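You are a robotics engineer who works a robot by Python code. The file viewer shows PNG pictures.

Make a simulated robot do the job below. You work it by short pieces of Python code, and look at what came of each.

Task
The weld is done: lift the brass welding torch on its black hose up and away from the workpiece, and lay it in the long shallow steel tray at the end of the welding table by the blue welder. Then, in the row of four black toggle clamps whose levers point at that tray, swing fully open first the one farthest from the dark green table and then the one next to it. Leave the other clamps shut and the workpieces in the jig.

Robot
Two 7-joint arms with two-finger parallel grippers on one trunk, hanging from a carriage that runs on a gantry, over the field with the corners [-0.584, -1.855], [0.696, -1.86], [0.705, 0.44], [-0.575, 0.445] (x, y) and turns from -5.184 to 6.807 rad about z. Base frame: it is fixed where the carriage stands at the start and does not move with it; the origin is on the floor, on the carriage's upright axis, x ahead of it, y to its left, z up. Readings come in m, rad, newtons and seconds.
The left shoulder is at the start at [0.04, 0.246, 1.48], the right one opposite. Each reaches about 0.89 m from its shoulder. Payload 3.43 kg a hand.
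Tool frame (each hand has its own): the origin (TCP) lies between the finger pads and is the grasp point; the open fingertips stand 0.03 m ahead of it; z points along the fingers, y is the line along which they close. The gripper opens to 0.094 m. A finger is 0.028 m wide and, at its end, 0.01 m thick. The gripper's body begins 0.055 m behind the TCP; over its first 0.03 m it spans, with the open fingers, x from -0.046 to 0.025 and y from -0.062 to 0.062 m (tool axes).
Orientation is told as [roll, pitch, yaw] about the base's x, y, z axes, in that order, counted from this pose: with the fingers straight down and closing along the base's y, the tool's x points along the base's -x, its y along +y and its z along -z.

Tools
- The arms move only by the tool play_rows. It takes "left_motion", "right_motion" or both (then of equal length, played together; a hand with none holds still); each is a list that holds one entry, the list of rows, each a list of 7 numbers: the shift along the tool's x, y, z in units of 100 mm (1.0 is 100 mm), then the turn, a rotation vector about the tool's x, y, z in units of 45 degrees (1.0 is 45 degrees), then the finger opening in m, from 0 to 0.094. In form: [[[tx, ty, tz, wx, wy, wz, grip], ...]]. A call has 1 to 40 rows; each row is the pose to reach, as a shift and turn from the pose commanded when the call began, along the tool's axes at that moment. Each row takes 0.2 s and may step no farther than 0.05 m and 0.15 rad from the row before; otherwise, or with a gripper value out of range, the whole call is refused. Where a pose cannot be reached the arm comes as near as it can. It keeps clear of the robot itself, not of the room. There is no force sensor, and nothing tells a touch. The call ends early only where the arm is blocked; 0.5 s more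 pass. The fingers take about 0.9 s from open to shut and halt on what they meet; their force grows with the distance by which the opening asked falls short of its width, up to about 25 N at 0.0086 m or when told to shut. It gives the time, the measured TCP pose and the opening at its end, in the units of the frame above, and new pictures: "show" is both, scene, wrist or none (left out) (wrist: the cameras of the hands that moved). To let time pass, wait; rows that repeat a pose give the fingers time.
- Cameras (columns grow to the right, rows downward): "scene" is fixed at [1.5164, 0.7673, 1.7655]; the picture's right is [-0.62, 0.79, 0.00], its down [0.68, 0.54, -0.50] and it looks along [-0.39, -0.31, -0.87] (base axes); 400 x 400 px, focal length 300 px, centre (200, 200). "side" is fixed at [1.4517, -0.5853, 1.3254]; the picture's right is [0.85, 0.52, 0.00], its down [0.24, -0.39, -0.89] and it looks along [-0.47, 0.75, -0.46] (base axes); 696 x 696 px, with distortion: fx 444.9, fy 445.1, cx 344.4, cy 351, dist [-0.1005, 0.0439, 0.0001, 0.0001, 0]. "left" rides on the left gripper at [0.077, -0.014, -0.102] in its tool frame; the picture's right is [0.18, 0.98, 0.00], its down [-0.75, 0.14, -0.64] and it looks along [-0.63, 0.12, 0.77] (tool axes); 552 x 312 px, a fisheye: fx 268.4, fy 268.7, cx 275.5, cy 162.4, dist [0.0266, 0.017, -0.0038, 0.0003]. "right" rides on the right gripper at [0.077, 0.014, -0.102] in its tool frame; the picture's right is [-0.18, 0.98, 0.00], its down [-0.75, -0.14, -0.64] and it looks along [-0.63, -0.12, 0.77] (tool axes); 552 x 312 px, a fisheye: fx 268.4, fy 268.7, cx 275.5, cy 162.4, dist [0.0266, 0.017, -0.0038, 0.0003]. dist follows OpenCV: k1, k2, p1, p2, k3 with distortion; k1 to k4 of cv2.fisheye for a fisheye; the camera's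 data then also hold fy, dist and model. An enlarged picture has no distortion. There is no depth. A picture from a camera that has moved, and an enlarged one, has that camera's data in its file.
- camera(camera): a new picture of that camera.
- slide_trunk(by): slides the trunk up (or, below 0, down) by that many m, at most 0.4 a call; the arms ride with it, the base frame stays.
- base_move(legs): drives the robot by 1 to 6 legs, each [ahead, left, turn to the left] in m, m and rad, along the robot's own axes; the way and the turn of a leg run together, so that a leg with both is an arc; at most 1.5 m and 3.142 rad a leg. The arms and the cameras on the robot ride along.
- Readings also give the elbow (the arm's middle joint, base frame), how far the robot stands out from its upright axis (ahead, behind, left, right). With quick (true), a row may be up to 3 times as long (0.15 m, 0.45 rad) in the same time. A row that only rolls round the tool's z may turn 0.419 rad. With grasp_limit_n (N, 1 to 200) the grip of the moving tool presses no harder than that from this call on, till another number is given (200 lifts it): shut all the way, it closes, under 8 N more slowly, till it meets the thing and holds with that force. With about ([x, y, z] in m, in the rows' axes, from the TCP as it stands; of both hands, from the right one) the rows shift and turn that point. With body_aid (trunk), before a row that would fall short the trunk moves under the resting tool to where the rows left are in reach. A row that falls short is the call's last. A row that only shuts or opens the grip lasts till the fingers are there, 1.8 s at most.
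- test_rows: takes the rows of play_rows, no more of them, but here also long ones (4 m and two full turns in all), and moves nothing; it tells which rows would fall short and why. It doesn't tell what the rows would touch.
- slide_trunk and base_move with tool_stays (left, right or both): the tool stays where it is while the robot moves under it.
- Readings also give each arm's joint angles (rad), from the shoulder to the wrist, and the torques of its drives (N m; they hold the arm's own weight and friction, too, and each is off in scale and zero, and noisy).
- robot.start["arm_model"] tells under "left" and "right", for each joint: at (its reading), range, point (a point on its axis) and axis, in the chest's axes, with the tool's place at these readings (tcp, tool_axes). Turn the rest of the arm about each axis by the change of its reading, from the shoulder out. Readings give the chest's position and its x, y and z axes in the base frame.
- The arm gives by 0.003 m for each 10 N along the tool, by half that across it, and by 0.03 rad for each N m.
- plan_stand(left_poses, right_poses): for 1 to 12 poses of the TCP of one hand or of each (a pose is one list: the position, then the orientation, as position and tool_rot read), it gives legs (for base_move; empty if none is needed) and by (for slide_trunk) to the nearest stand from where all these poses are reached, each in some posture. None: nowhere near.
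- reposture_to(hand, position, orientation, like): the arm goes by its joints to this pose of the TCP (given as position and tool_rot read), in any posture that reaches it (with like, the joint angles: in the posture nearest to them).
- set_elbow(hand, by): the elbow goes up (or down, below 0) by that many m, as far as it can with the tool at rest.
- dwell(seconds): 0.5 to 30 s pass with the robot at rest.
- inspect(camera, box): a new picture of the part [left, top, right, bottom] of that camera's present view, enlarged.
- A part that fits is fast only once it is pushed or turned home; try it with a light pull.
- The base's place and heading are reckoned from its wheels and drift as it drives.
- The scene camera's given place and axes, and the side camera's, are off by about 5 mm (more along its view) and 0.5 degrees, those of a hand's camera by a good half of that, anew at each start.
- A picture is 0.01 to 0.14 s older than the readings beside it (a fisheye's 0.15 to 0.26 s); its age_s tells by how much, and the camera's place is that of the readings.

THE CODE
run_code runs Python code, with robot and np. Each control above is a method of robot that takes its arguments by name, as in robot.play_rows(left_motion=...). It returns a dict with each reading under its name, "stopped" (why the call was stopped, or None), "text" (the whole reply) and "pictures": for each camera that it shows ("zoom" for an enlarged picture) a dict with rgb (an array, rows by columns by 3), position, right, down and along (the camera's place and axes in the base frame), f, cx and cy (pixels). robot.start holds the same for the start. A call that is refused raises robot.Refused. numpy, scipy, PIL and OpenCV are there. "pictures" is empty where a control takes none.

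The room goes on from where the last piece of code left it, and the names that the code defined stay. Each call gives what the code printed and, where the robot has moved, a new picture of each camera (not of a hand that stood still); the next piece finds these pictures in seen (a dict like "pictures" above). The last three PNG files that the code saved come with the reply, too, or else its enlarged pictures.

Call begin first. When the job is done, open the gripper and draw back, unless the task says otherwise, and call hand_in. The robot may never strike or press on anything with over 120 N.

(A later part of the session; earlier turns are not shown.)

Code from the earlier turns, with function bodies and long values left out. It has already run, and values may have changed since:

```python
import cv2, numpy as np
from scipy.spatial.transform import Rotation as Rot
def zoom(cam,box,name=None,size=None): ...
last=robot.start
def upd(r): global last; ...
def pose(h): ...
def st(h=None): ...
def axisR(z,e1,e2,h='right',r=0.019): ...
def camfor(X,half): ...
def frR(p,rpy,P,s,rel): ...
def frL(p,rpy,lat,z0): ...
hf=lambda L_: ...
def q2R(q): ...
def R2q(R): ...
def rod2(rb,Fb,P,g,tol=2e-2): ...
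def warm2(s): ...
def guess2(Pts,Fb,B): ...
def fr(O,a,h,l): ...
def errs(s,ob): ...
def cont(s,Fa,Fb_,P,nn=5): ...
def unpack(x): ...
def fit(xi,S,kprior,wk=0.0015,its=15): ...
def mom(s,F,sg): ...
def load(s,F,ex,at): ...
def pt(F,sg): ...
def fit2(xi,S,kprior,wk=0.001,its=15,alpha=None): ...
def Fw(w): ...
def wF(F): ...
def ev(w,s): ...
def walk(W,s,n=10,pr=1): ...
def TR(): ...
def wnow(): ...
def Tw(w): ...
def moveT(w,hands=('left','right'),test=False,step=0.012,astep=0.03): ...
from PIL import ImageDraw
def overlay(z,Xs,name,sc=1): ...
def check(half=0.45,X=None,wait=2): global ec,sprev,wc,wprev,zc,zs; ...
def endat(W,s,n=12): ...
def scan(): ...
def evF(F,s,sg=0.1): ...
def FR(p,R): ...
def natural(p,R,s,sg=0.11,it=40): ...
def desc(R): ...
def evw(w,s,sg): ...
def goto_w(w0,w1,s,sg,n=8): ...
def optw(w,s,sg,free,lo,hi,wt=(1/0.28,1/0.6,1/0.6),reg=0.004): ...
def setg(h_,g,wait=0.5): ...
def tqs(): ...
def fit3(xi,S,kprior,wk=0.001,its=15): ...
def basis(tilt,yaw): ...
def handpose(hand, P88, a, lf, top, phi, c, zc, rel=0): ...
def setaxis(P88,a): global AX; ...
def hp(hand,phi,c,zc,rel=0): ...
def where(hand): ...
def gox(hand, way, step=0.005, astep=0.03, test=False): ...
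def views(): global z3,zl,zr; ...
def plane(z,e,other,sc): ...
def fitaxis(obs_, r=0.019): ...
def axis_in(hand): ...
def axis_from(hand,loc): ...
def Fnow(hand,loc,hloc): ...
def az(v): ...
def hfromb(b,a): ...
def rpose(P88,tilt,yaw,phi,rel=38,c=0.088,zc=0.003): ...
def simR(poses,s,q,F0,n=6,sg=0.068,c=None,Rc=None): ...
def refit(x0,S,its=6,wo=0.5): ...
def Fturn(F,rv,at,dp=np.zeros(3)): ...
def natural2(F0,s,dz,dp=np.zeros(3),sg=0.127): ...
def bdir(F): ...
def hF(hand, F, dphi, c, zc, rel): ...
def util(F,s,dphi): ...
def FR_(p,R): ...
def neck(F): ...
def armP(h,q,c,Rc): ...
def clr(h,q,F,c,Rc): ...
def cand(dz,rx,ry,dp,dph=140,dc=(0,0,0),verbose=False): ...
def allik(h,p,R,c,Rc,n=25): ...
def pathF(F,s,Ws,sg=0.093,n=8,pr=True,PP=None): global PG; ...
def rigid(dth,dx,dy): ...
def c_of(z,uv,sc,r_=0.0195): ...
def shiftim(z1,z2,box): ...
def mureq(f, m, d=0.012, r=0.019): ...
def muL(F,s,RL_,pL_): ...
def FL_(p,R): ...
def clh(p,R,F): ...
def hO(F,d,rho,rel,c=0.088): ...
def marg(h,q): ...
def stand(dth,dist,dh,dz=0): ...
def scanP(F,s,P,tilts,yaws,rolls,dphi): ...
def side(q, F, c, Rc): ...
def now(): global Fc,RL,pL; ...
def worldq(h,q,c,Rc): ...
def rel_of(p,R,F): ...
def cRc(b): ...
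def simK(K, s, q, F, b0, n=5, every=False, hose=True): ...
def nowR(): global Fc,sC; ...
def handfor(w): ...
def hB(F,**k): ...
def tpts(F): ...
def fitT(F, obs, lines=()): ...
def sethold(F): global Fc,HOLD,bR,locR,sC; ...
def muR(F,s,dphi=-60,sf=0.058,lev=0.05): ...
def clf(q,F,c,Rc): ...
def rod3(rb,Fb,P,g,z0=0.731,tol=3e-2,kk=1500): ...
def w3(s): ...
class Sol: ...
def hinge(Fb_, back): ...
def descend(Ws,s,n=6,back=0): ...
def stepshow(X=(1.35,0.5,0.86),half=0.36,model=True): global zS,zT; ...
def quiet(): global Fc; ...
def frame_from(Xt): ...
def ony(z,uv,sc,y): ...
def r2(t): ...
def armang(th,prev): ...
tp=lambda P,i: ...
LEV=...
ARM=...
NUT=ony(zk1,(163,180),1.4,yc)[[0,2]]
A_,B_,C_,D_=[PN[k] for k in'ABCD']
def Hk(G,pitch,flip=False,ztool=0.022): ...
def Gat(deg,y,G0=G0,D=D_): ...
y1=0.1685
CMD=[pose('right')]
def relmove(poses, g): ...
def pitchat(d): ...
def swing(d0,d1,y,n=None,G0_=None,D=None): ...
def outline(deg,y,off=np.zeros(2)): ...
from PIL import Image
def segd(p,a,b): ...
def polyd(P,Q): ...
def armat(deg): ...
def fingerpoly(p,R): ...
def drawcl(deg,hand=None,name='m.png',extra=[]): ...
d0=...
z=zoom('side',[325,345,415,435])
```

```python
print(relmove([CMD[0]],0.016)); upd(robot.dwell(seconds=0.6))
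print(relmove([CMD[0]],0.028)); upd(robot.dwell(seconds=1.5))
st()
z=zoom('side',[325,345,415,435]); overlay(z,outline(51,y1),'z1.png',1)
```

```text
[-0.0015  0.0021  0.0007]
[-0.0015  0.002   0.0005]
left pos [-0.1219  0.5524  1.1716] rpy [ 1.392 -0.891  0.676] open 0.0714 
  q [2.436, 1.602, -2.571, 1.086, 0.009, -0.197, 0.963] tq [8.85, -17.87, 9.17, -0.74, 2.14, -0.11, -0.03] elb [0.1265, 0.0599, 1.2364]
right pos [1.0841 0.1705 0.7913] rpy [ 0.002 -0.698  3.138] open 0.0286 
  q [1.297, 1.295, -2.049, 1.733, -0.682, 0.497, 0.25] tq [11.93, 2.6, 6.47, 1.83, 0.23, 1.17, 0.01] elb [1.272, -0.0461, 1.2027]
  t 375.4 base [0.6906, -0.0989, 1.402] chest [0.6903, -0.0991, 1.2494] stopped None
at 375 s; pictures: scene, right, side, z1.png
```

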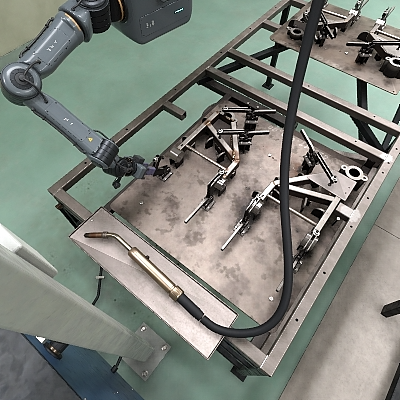

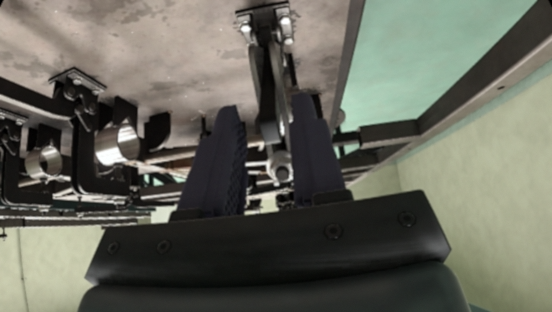

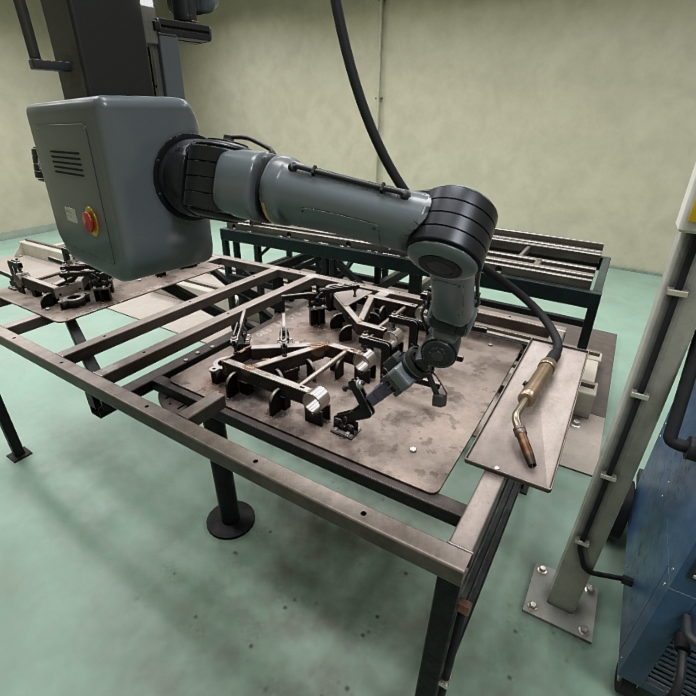

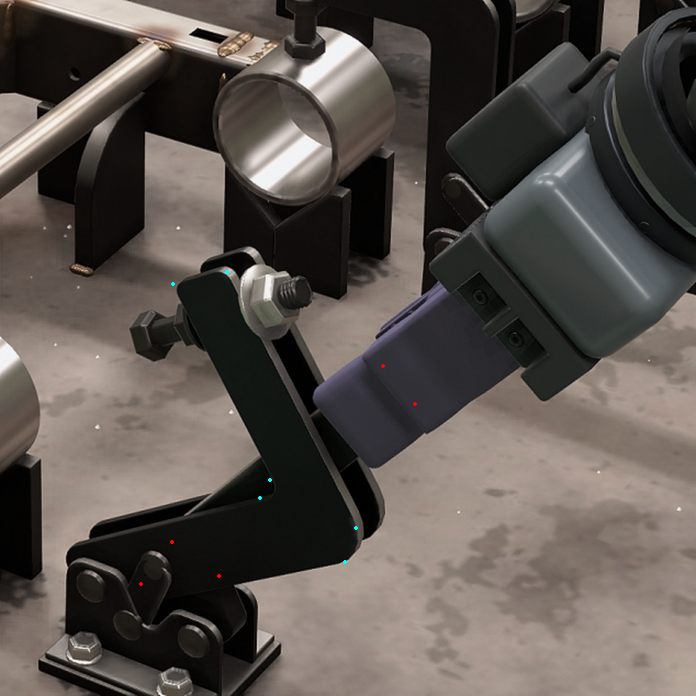

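```python
U0=np.array([1.1225,0.6817])
def Hp(deg,y,pitch=46,U=U0,D=D_):
    u=Gat(deg,y,U,D);_,R=Hk(u,pitch,True,0)
    return u-R@np.array([-0.014,0,0.029]),R
h=Hp(46,y1);print(h[0],h[1].round(2));drawcl(51,h,'m.png')
def lerp(a,b,n):
    rv=Rot.from_matrix(a[1].T@b[1]).as_rotvec()
    return [(a[0]+(b[0]-a[0])*f,a[1]@Rot.from_rotvec(rv*f).as_matrix()) for f in np.linspace(0,1,n+1)[1:]]
print(relmove(lerp(CMD[0],h,8),0.028))
print(relmove([h],0.0)); upd(robot.dwell(seconds=0.5))
print(last['right_joint torques'],last['right_opening'])
z=zoom('side',[325,345,415,435]); overlay(z,outline(51,y1),'z1.png',1)
```

```text
[1.1101 0.1685 0.7677] [[ 0.72 -0.   -0.69]
 [-0.   -1.    0.  ]
 [-0.69  0.   -0.72]]
[-0.0009  0.0023  0.0013]
[-0.0008  0.0021  0.0012]
[12.63, 3.28, 6.04, 1.1, 0.16, 1.23, 0.0] 0.0
at 379 s; pictures: scene, right, side, m.png, z1.png
```

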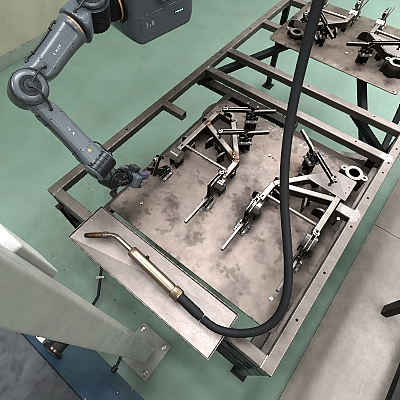

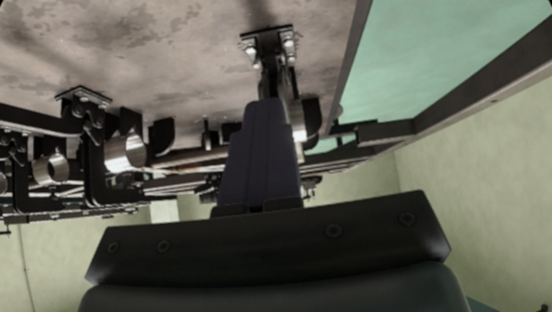

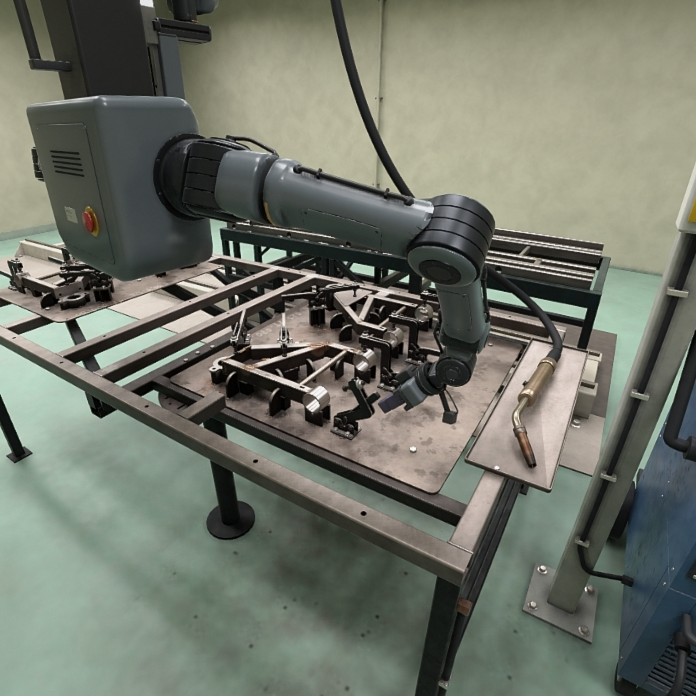

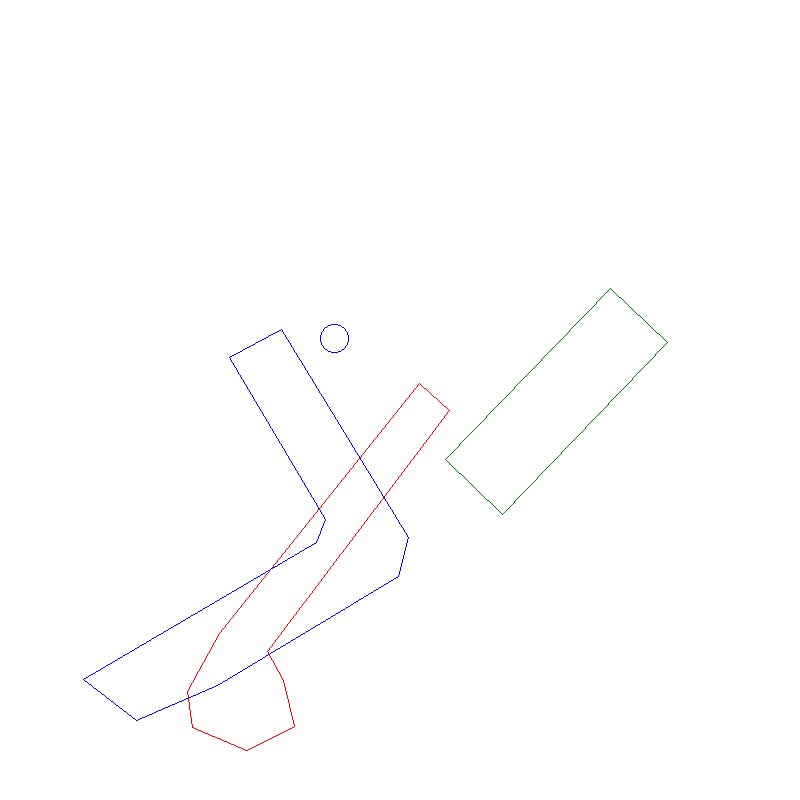

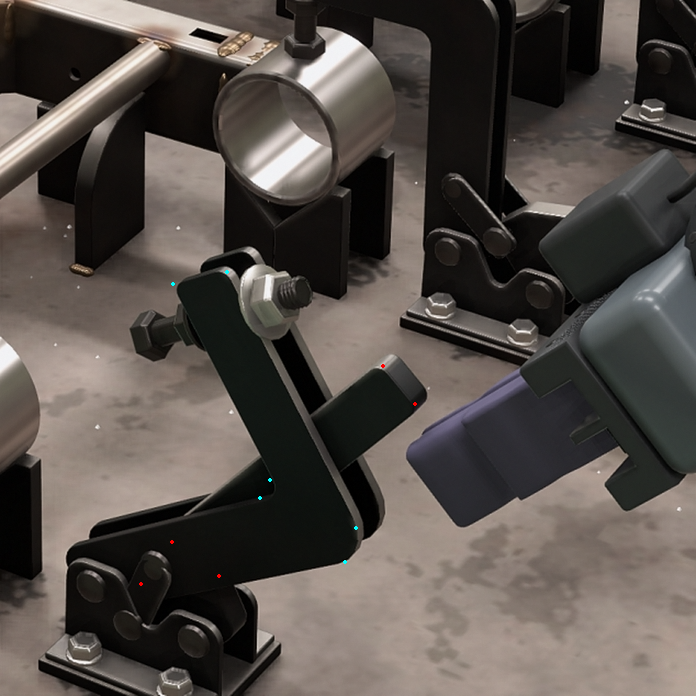

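```python
def push(d0,d1,y,U=U0,D=D_):
    n=max(2,int(abs(d1-d0)/0.8))
    dev=relmove([Hp(d,y,46,U,D) for d in np.linspace(d0,d1,n+1)[1:]],0.0)
    t=np.array([-np.sin(np.radians(d1+6)),0,np.cos(np.radians(d1+6))])
    print(d1,'dev mm',(dev*1000).round(1),'along',round(dev@t*1000,1),'tq',last['right_joint torques']);return dev@t
p0=46
for p1 in (50,52,54,55.5):
    a=push(p0,p1,y1-0.002);p0=p1
    if a<-0.004: break
z=zoom('side',[325,345,415,435]); overlay(z,outline(p0-1,y1),'z1.png',1)
```

```text
50 dev mm [-2.9  2.3  0.5] along 2.7 tq [12.78, 3.54, 6.21, 1.62, 0.13, 1.11, 0.03]
52 dev mm [-0.7  1.7 -1. ] along 0.1 tq [12.69, 3.28, 6.18, 2.81, 0.1, 1.74, 0.0]
54 dev mm [-0.1  2.1  0.5] along 0.3 tq [13.13, 3.18, 6.56, 2.53, 0.2, 1.67, 0.0]
55.5 dev mm [-0.3  2.7  0.2] along 0.3 tq [13.34, 3.34, 6.78, 2.62, 0.23, 1.72, 0.01]
at 382 s; pictures: scene, right, side, z1.png
```

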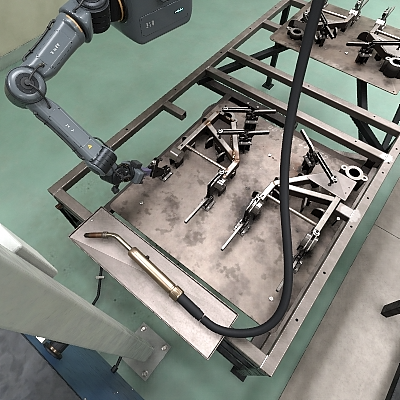

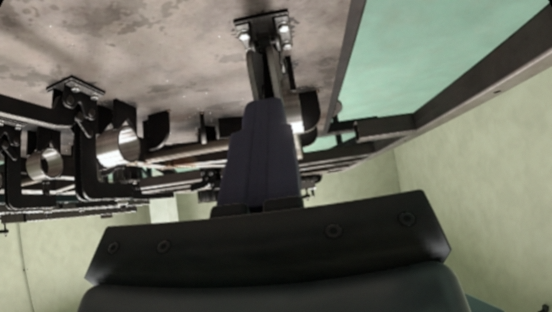

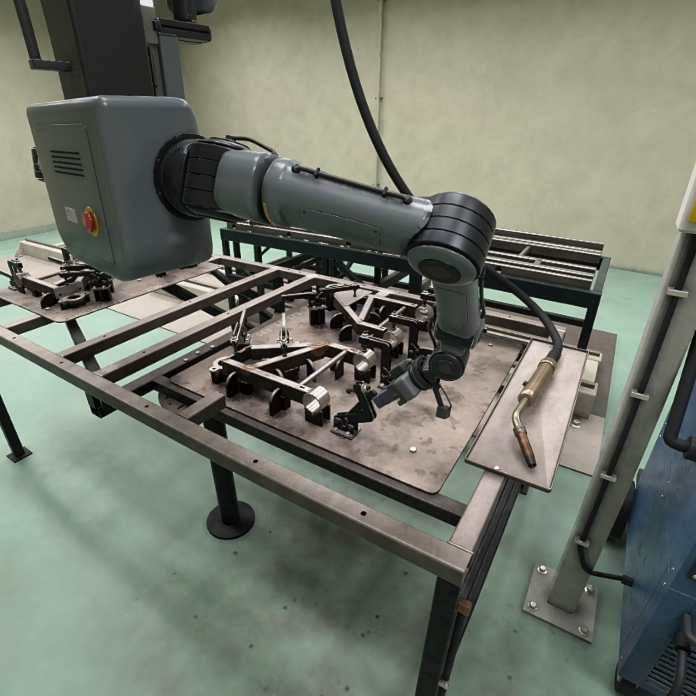

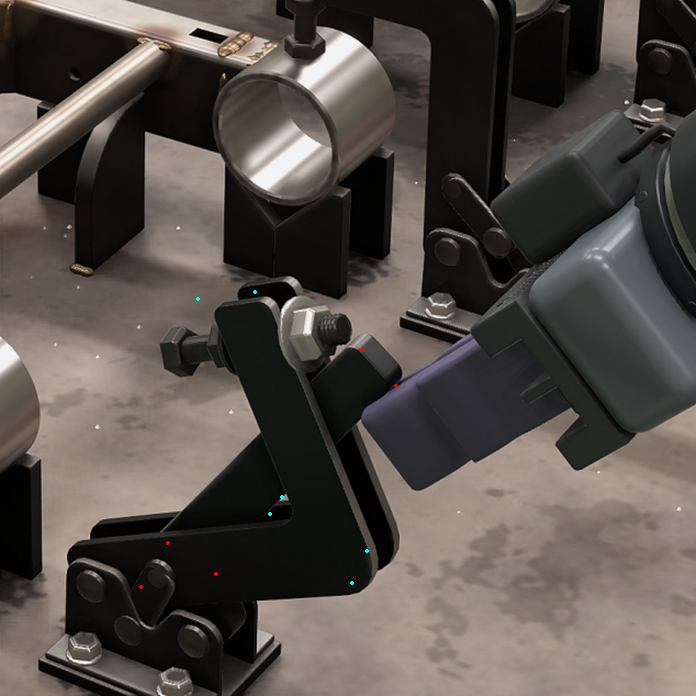

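```python
for p1 in (56.5,57.5,58.5):
    a=push(p0,p1,y1-0.002);p0=p1
    if a<-0.003 or last['right_joint torques'][5]>3.2: break
z=zoom('side',[325,345,415,435]); overlay(z,outline(p0-1,y1),'z1.png',1)
```

```text
56.5 dev mm [1.6 2.1 0.6] along -1.2 tq [11.98, 2.32, 6.77, 2.83, 0.39, 1.5, 0.04]
57.5 dev mm [-0.7  1.5 -0.2] along 0.5 tq [11.82, 2.3, 6.77, 2.84, 0.34, 1.5, 0.03]
58.5 dev mm [-1.4  2.1  0.5] along 1.5 tq [12.9, 3.22, 6.76, 2.91, 0.22, 1.6, 0.02]
at 384 s; pictures: scene, right, side, z1.png
```

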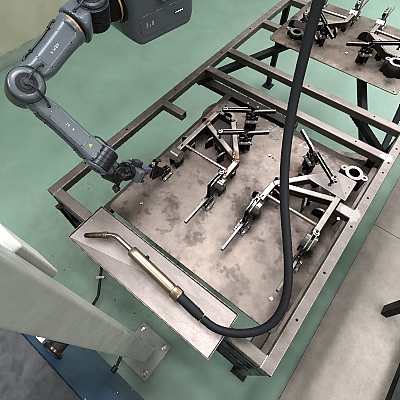

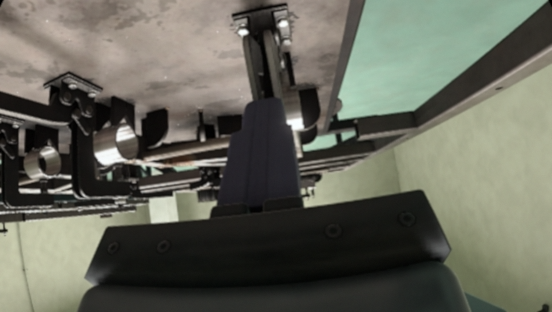

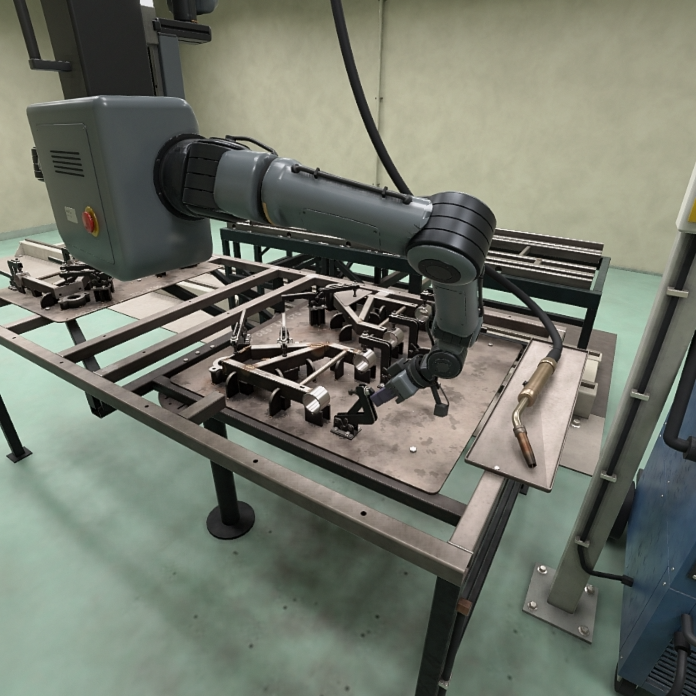

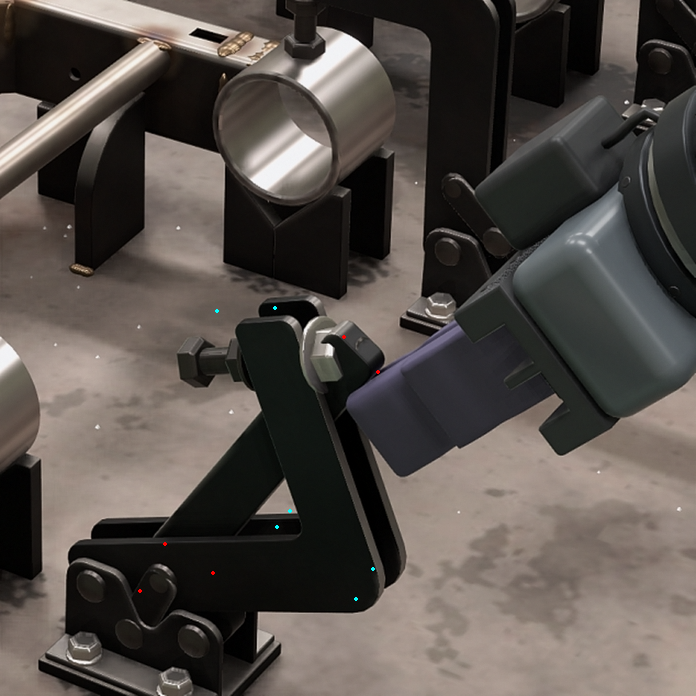

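```python
h=Hp(50,y1-0.002);h=(h[0]+np.array([0.015,0,0.012]),h[1])
print(relmove(lerp(CMD[0],h,6),0.0))
for dg in range(55,131,5): print(dg,round(np.degrees(armat(dg)),1),end=' | ')
z=zoom('side',[325,365,395,435]); overlay(z,outline(58.5,y1),'z1.png',1)
ims=[]
for dg in (60,70,80,90):
    drawcl(dg,None,'t.png');ims.append(Image.open('t.png').crop((0,300,600,800)).copy())
im=Image.new('RGB',(1200,1000))
for i,m in enumerate(ims): im.paste(m,((i%2)*600,(i//2)*500))
im.save('m.png')
```

```text
[-0.0016  0.0005 -0.0004]
55 -64.1 | 60 -69.3 | 65 -73.7 | 70 -77.3 | 75 -80.5 | 80 -83.3 | 85 -85.7 | 90 -87.9 | 95 -90.0 | 100 -91.9 | 105 -93.8 | 110 -95.6 | 115 -97.4 | 120 -99.3 | 125 -101.3 | 130 -103.4 |
at 386 s; pictures: scene, right, side, z1.png, t.png, m.png
```

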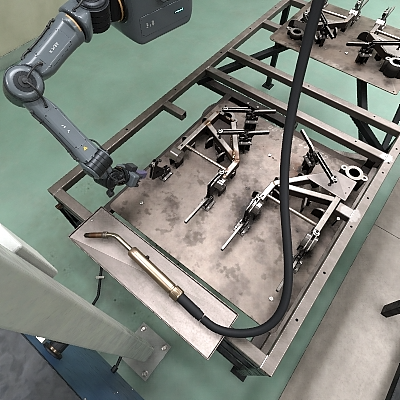

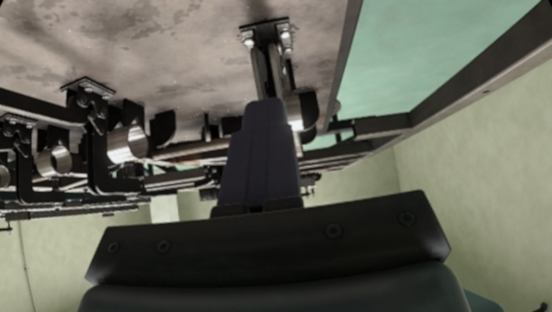

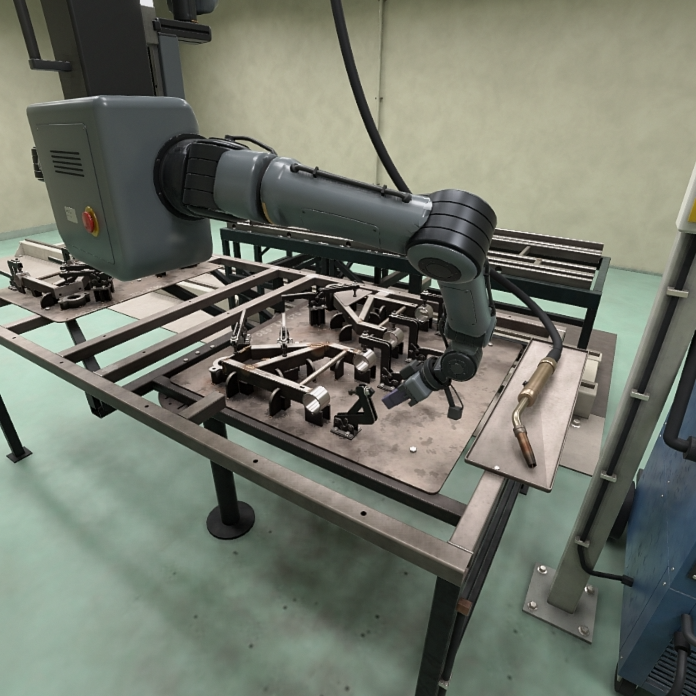

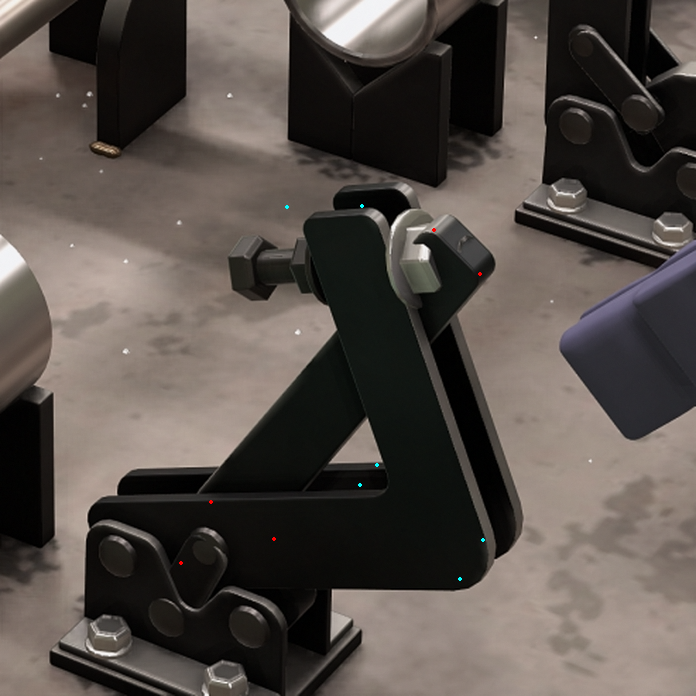

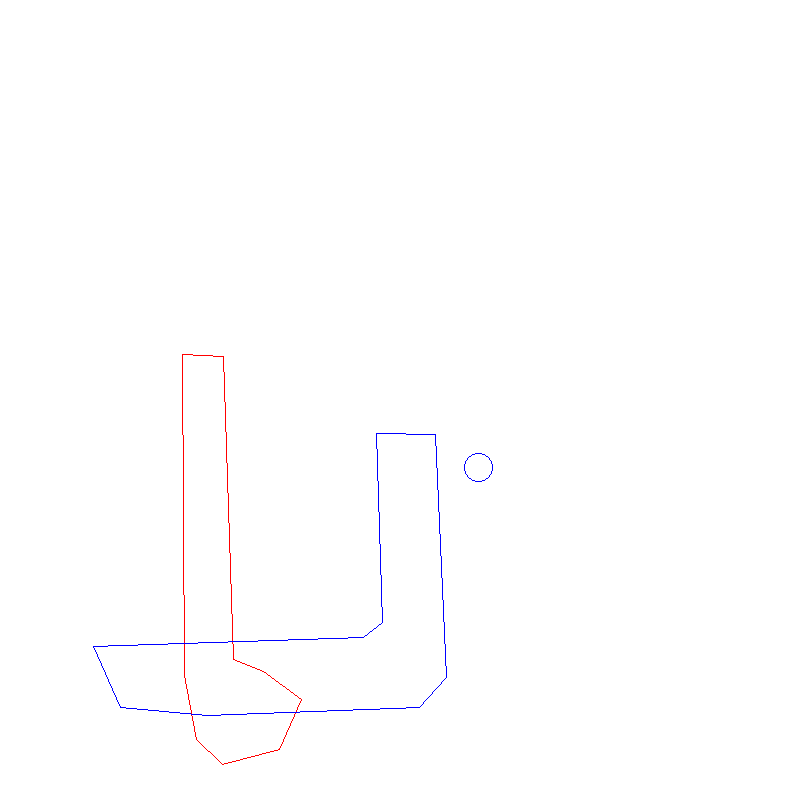

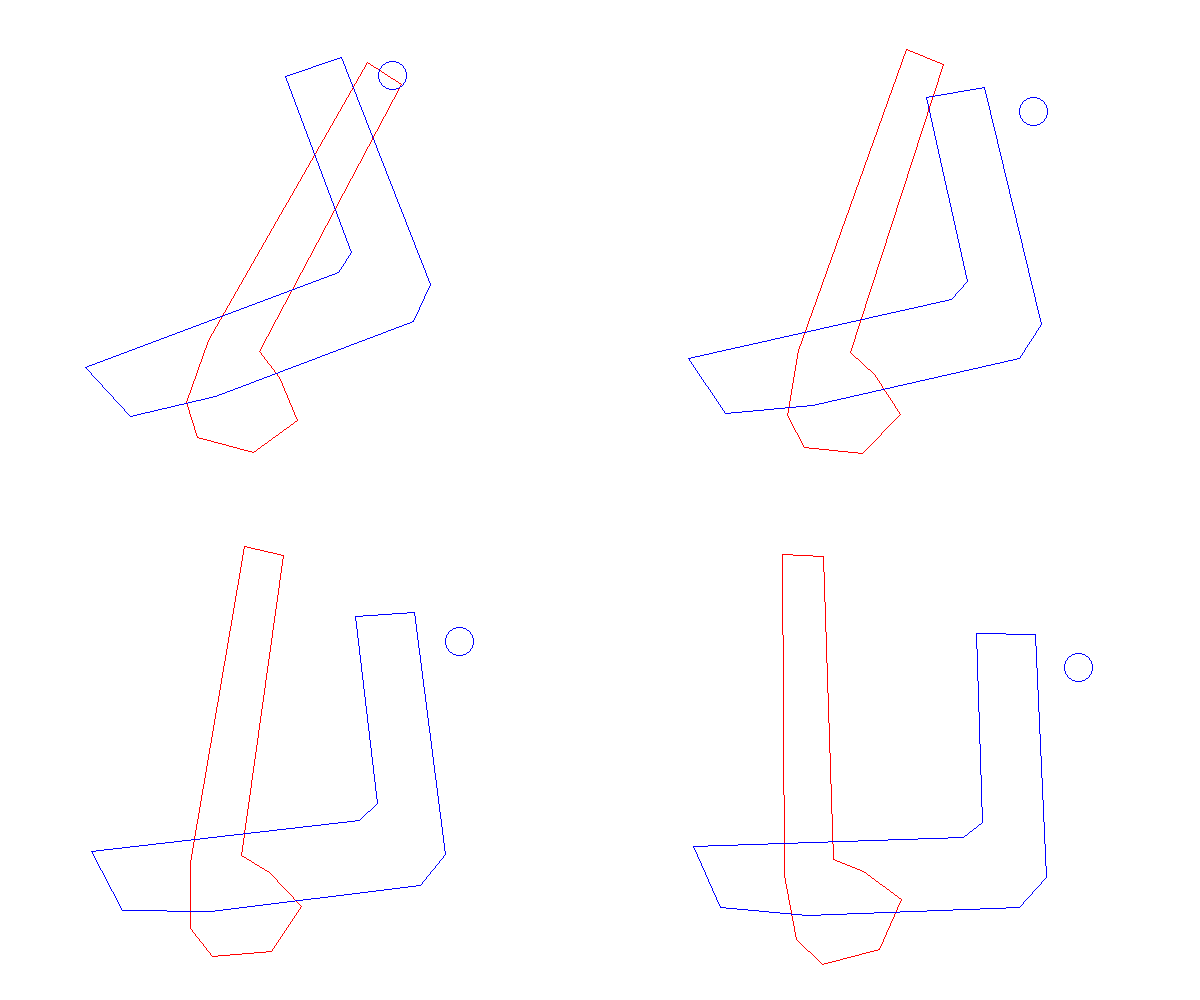

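```python
PA=np.array([0.949,0.7705])
def Ha(al,y,off=np.zeros(2),zt=0.019):
    g=A_+off+r2(np.radians(al))@(PA-A_)
    return Hk(np.array([g[0],y,g[1]]),54+(al+69),True,zt)
a0=-69
h=Ha(a0,y1-0.001);hb=(h[0]-0.035*h[1][:,2],h[1]);print(CMD[0][0],hb[0],h[0])
print(relmove([CMD[0]],0.045))
print(relmove(lerp(CMD[0],hb,6),0.045))
drawcl(59,h,'m.png')
z=zoom('side',[325,345,415,435]); overlay(z,outline(59,y1),'z1.png',1)
Image.fromarray(robot.camera(camera='right')['pictures']['right']['rgb']).resize((1104,624),Image.LANCZOS).save('r1.png')
```

```text
[1.1188 0.1665 0.7841] [1.0854 0.1675 0.7781] [1.0649 0.1675 0.7498]
[-0.0015  0.0005 -0.0004]
[-0.0004  0.0038  0.0009]
at 389 s; pictures: scene, right, side, m.png, z1.png, r1.png
```

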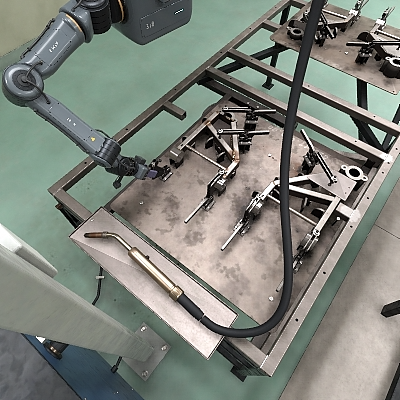

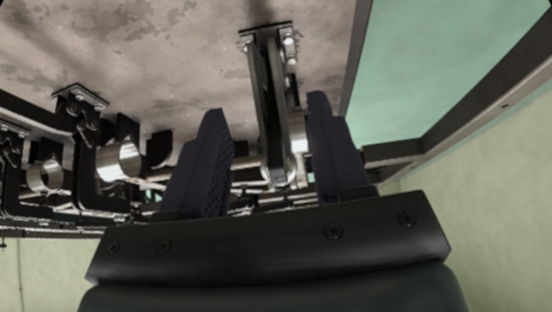

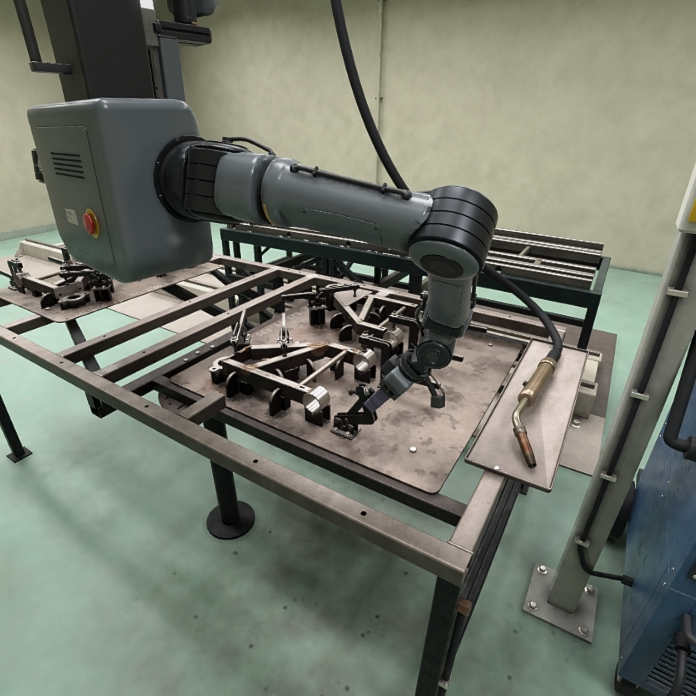

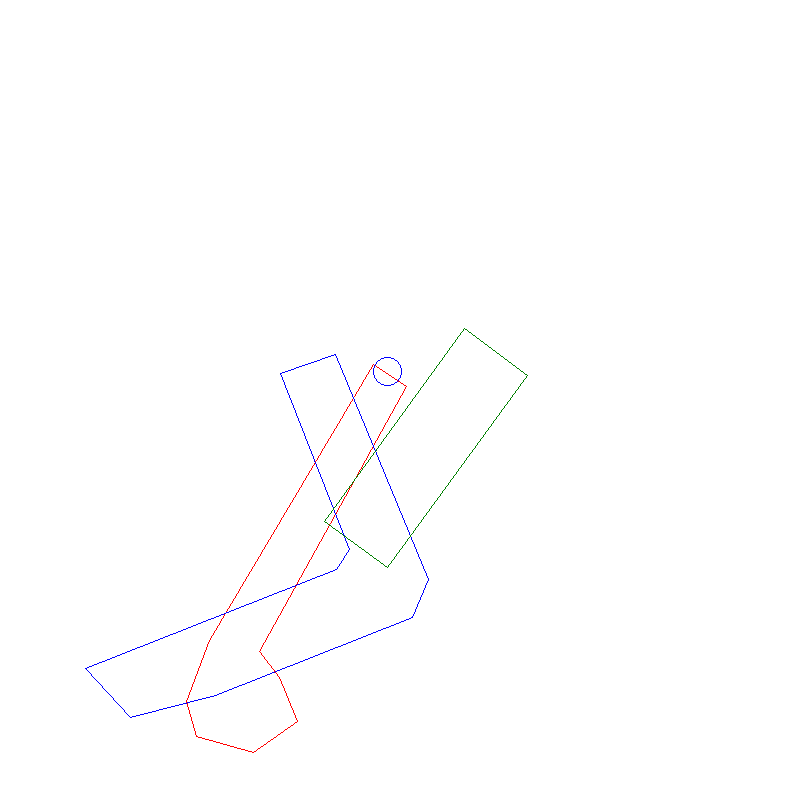

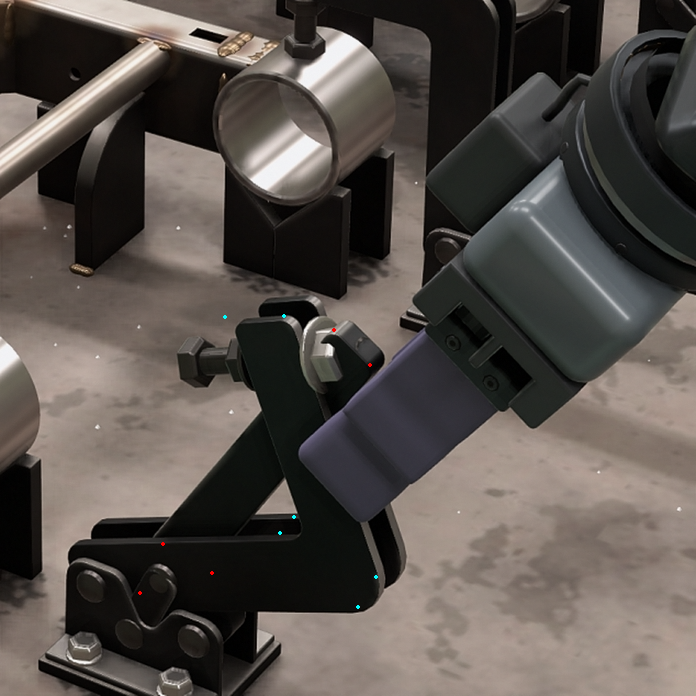

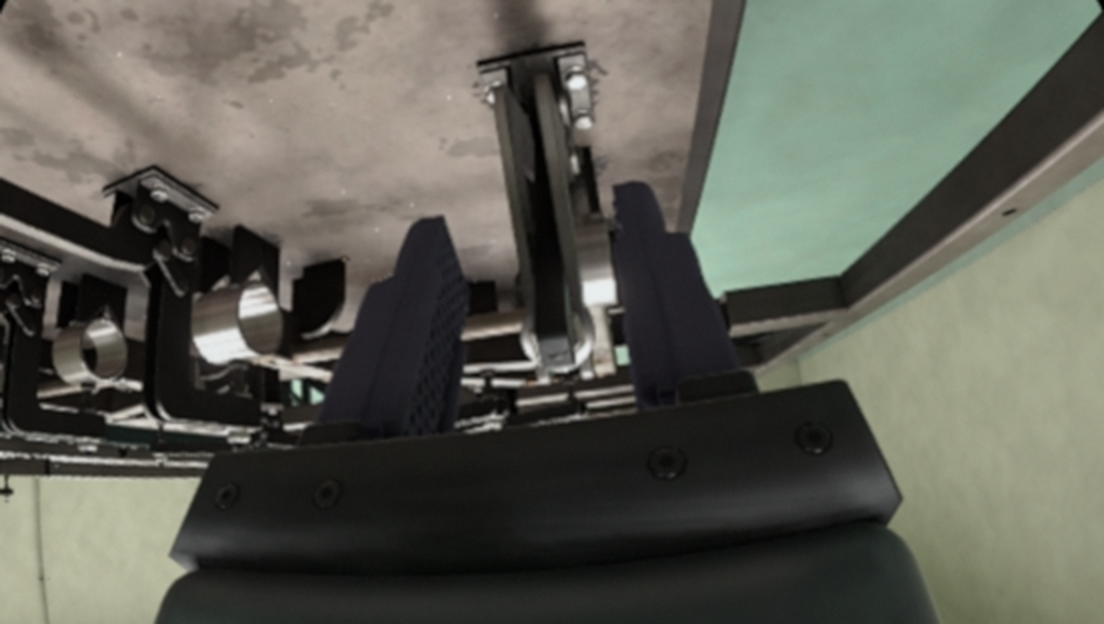

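```python
ya=y1-0.0025
h=Ha(a0,ya,zt=0.02)
print(relmove(lerp(CMD[0],h,7),0.045)); print(pose('right')[0])
print(relmove([h],0.03)); print(last['right_joint torques'])
print(relmove([h],0.0)); upd(robot.dwell(seconds=0.5)); print(pose('right')[0],last['right_opening'],last['right_joint torques'])
def armto(a0,a1,y,off=np.zeros(2)):
    n=max(2,int(abs(a1-a0)/0.8))
    dev=relmove([Ha(a,y,off,0.02) for a in np.linspace(a0,a1,n+1)[1:]],0.0)
    g=r2(np.radians(a1))@(PA-A_);t=np.array([g[1],0,-g[0]])/np.linalg.norm(g)
    print(a1,'dev mm',(dev*1000).round(1),'along',round(dev@t*1000,1),'open',last['right_opening'],'tq',last['right_joint torques']);return dev@t
for a1 in (-70.5,-72):
    a=armto(a0,a1,ya);a0=a1
    if a<-0.004: break
z=zoom('side',[325,345,415,435]); overlay(z,outline(62,y1),'z1.png',1)
```

```text
[-0.0015  0.0012 -0.    ]
[1.064  0.1672 0.7505]
[-0.0012  0.0012  0.0001]
[12.78, 3.06, 5.91, 2.37, 0.23, 1.13, -0.01]
[-0.0003  0.0025 -0.    ]
[1.0651 0.1686 0.7506] 0.022 [10.91, 3.02, 4.52, 2.99, -0.34, 1.45, -0.02]
-70.5 dev mm [-2.2  2.1  0.8] along -1.9 open 0.022 tq [10.08, 3.43, 3.59, 1.96, -0.52, 0.84, -0.01]
-72 dev mm [-1.7  2.6  0.7] along -1.5 open 0.022 tq [10.34, 3.69, 3.91, 1.95, -0.34, 0.8, -0.07]
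at 394 s; pictures: scene, right, side, z1.png
```

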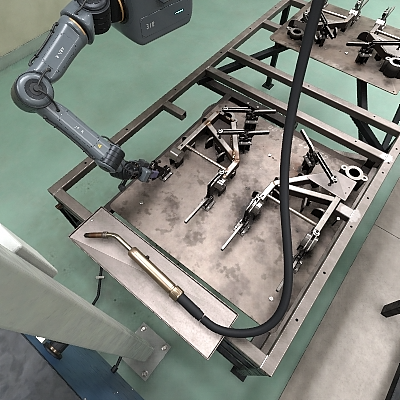

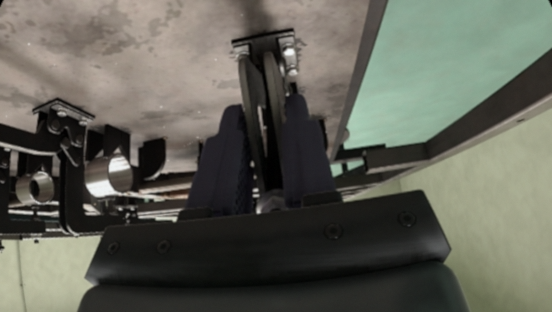

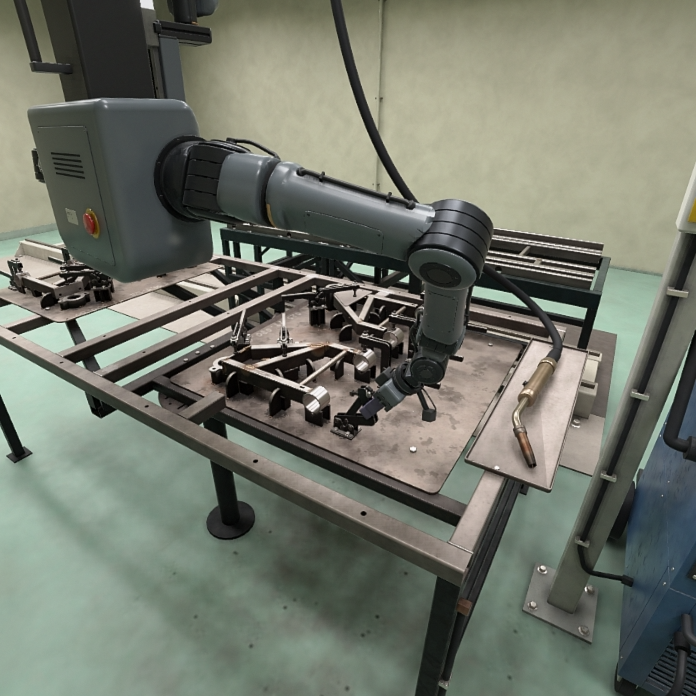

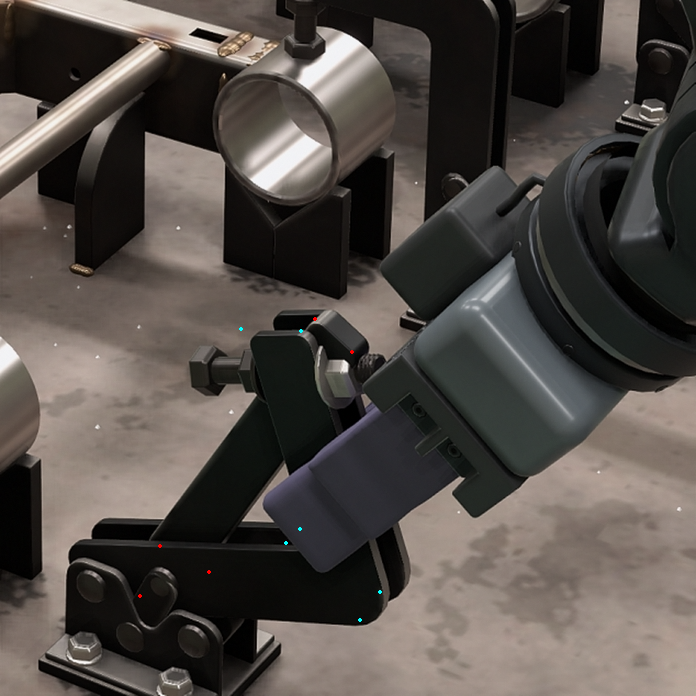

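```python
for a1 in (-74,-76,-78):
    a=armto(a0,a1,ya);a0=a1
    if a<-0.0038 or last['right_joint torques'][5]<-0.6: break
z=zoom('side',[325,345,415,435]); overlay(z,outline(69,y1),'z1.png',1)
```

```text
-74 dev mm [-2.1  2.4  1.1] along -2.0 open 0.022 tq [10.17, 3.68, 3.92, 1.22, -0.35, 0.86, -0.07]
-76 dev mm [-2.4  2.1  1.4] along -2.4 open 0.022 tq [10.07, 3.85, 3.77, -0.06, -0.3, -0.01, 0.08]
-78 dev mm [-4.2  2.5  4.9] along -6.2 open 0.022 tq [8.57, 4.8, 1.92, -3.39, -0.38, -2.04, -0.09]
at 396 s; pictures: scene, right, side, z1.png
```

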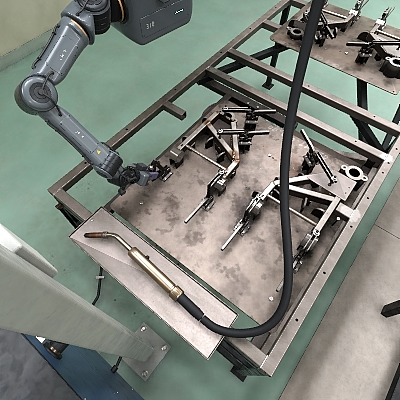

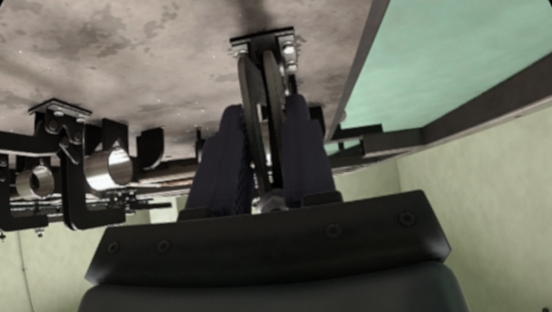

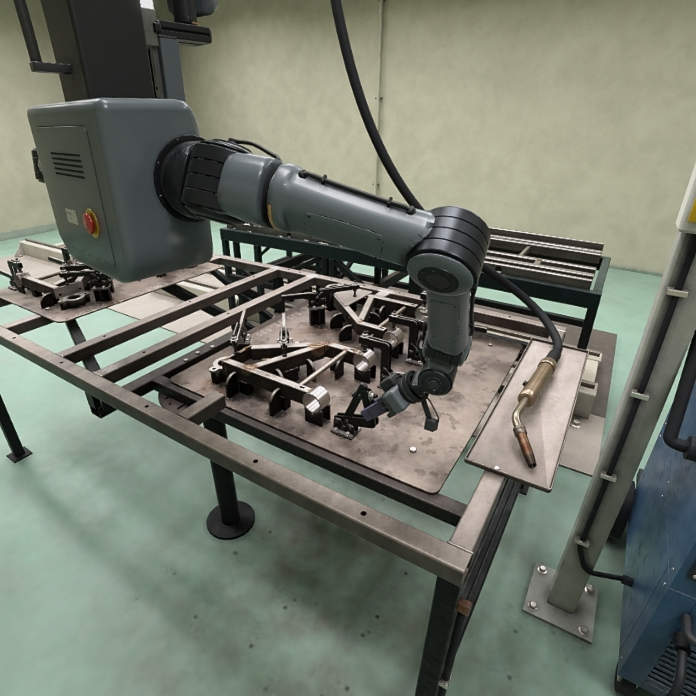

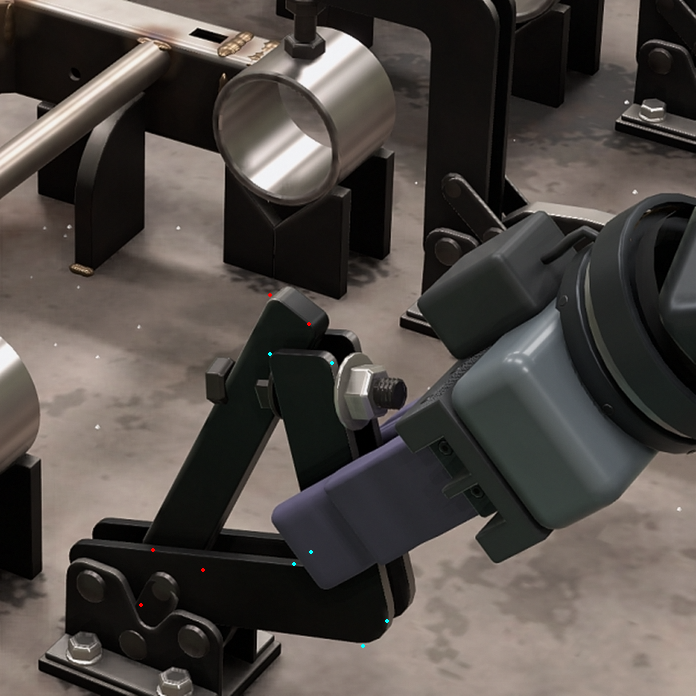

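```python
zA=z
a=armto(a0,-76.5,ya);a0=-76.5
print(relmove([CMD[0]],0.03)); upd(robot.dwell(seconds=0.5))
print(relmove([CMD[0]],0.045)); 
h=CMD[0];hb=(h[0]-0.065*h[1][:,2],h[1])
print(relmove(lerp(CMD[0],hb,10),0.045)); upd(robot.dwell(seconds=2))
z=zoom('side',[325,345,415,435]); overlay(z,outline(68,y1),'z1.png',1)
z2=zoom('side',[325,370,395,440]); overlay(z2,outline(68,y1),'z2.png',1)
```

```text
-76.5 dev mm [-2.4  2.4  2.4] along -3.3 open 0.022 tq [10.37, 3.82, 3.39, 0.35, -0.34, -0.08, 0.03]
[-0.0008  0.0016  0.0007]
[-0.0007  0.0017  0.0009]
[-0.0006  0.0017 -0.0003]
at 404 s; pictures: scene, right, side, z1.png, z2.png
```

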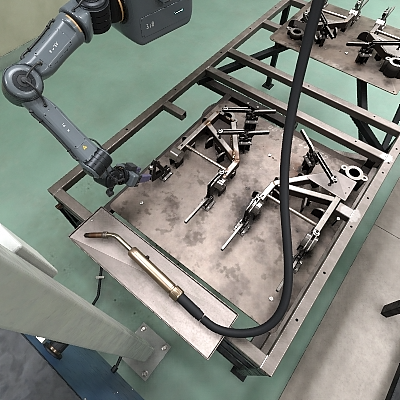

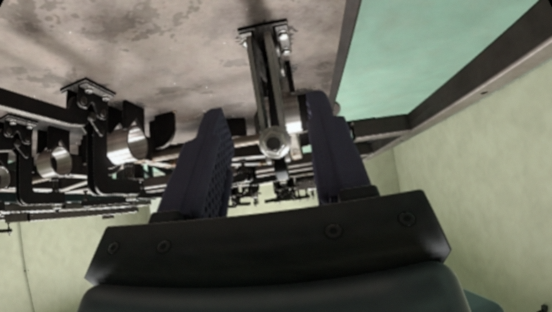

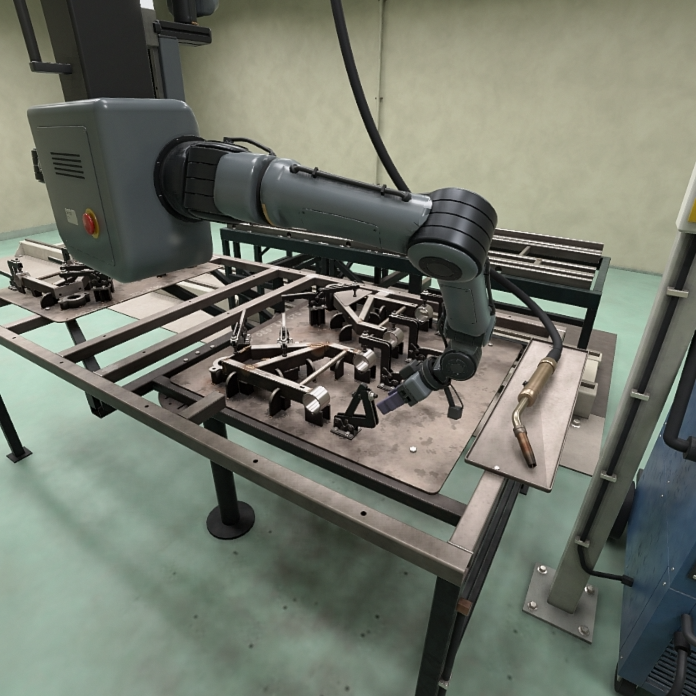

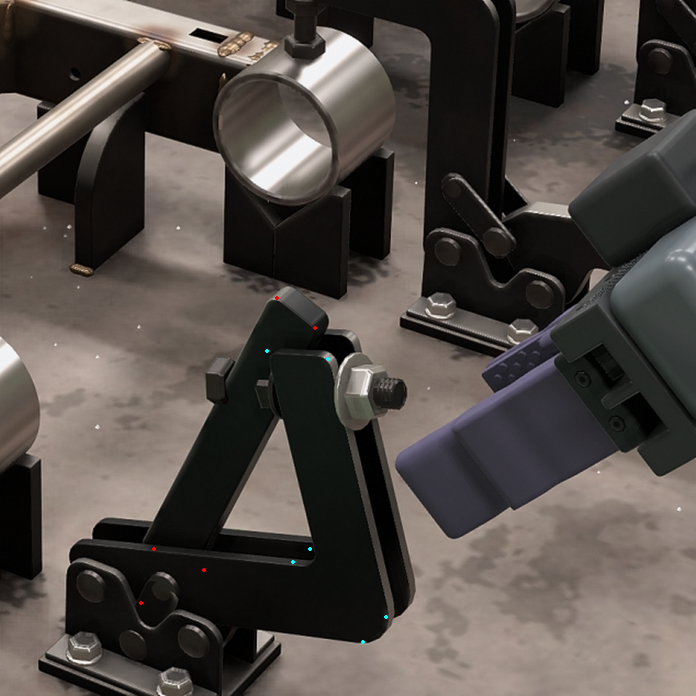

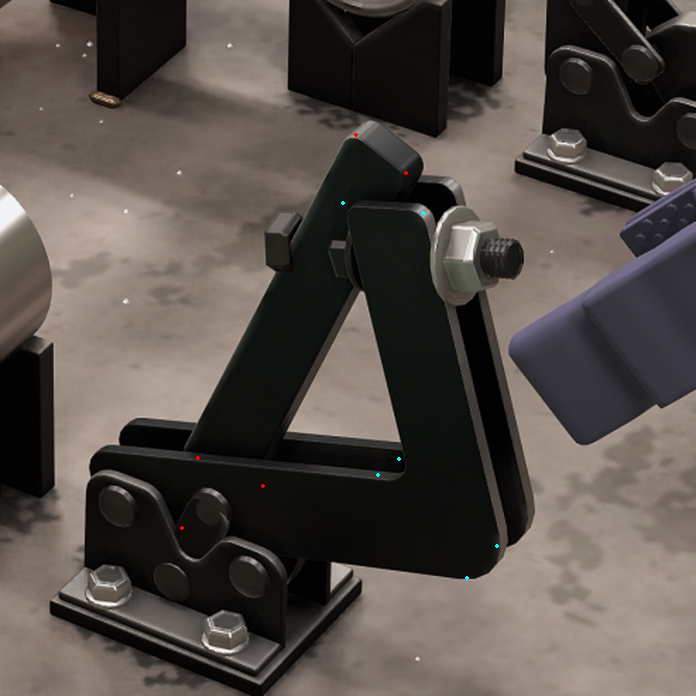

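```python
T68=np.array([1.0325,0.7838])
def Ht(dd,y,off=np.zeros(2),up=0):
    g=D_+off+r2(np.radians(dd))@(T68-D_)
    return Hk(np.array([g[0],y,g[1]+up]),92+dd,True,0.03)
h1=(CMD[0][0]+np.array([0.0,0,0.07]),CMD[0][1]);h2=Ht(0,y1-0.002,up=0.035)
print(CMD[0][0],h2[0])
way=lerp(CMD[0],h1,5)+lerp(h1,h2,16)
p0_,Ra=CMD[0];rows=[[float(v) for v in(*(Ra.T@(p-p0_)/0.1),*(Rot.from_matrix(Ra.T@R).as_rotvec()/(np.pi/4)),0.03)] for p,R in way]
print(robot.test_rows(right_motion=[rows])['text'])
drawcl(68,Ht(0,y1),'m.png')
```

```text
[1.1191 0.166  0.7853] [1.0315 0.1665 0.8488]
every row is in reach
at 404 s; pictures: scene, side, m.png
```

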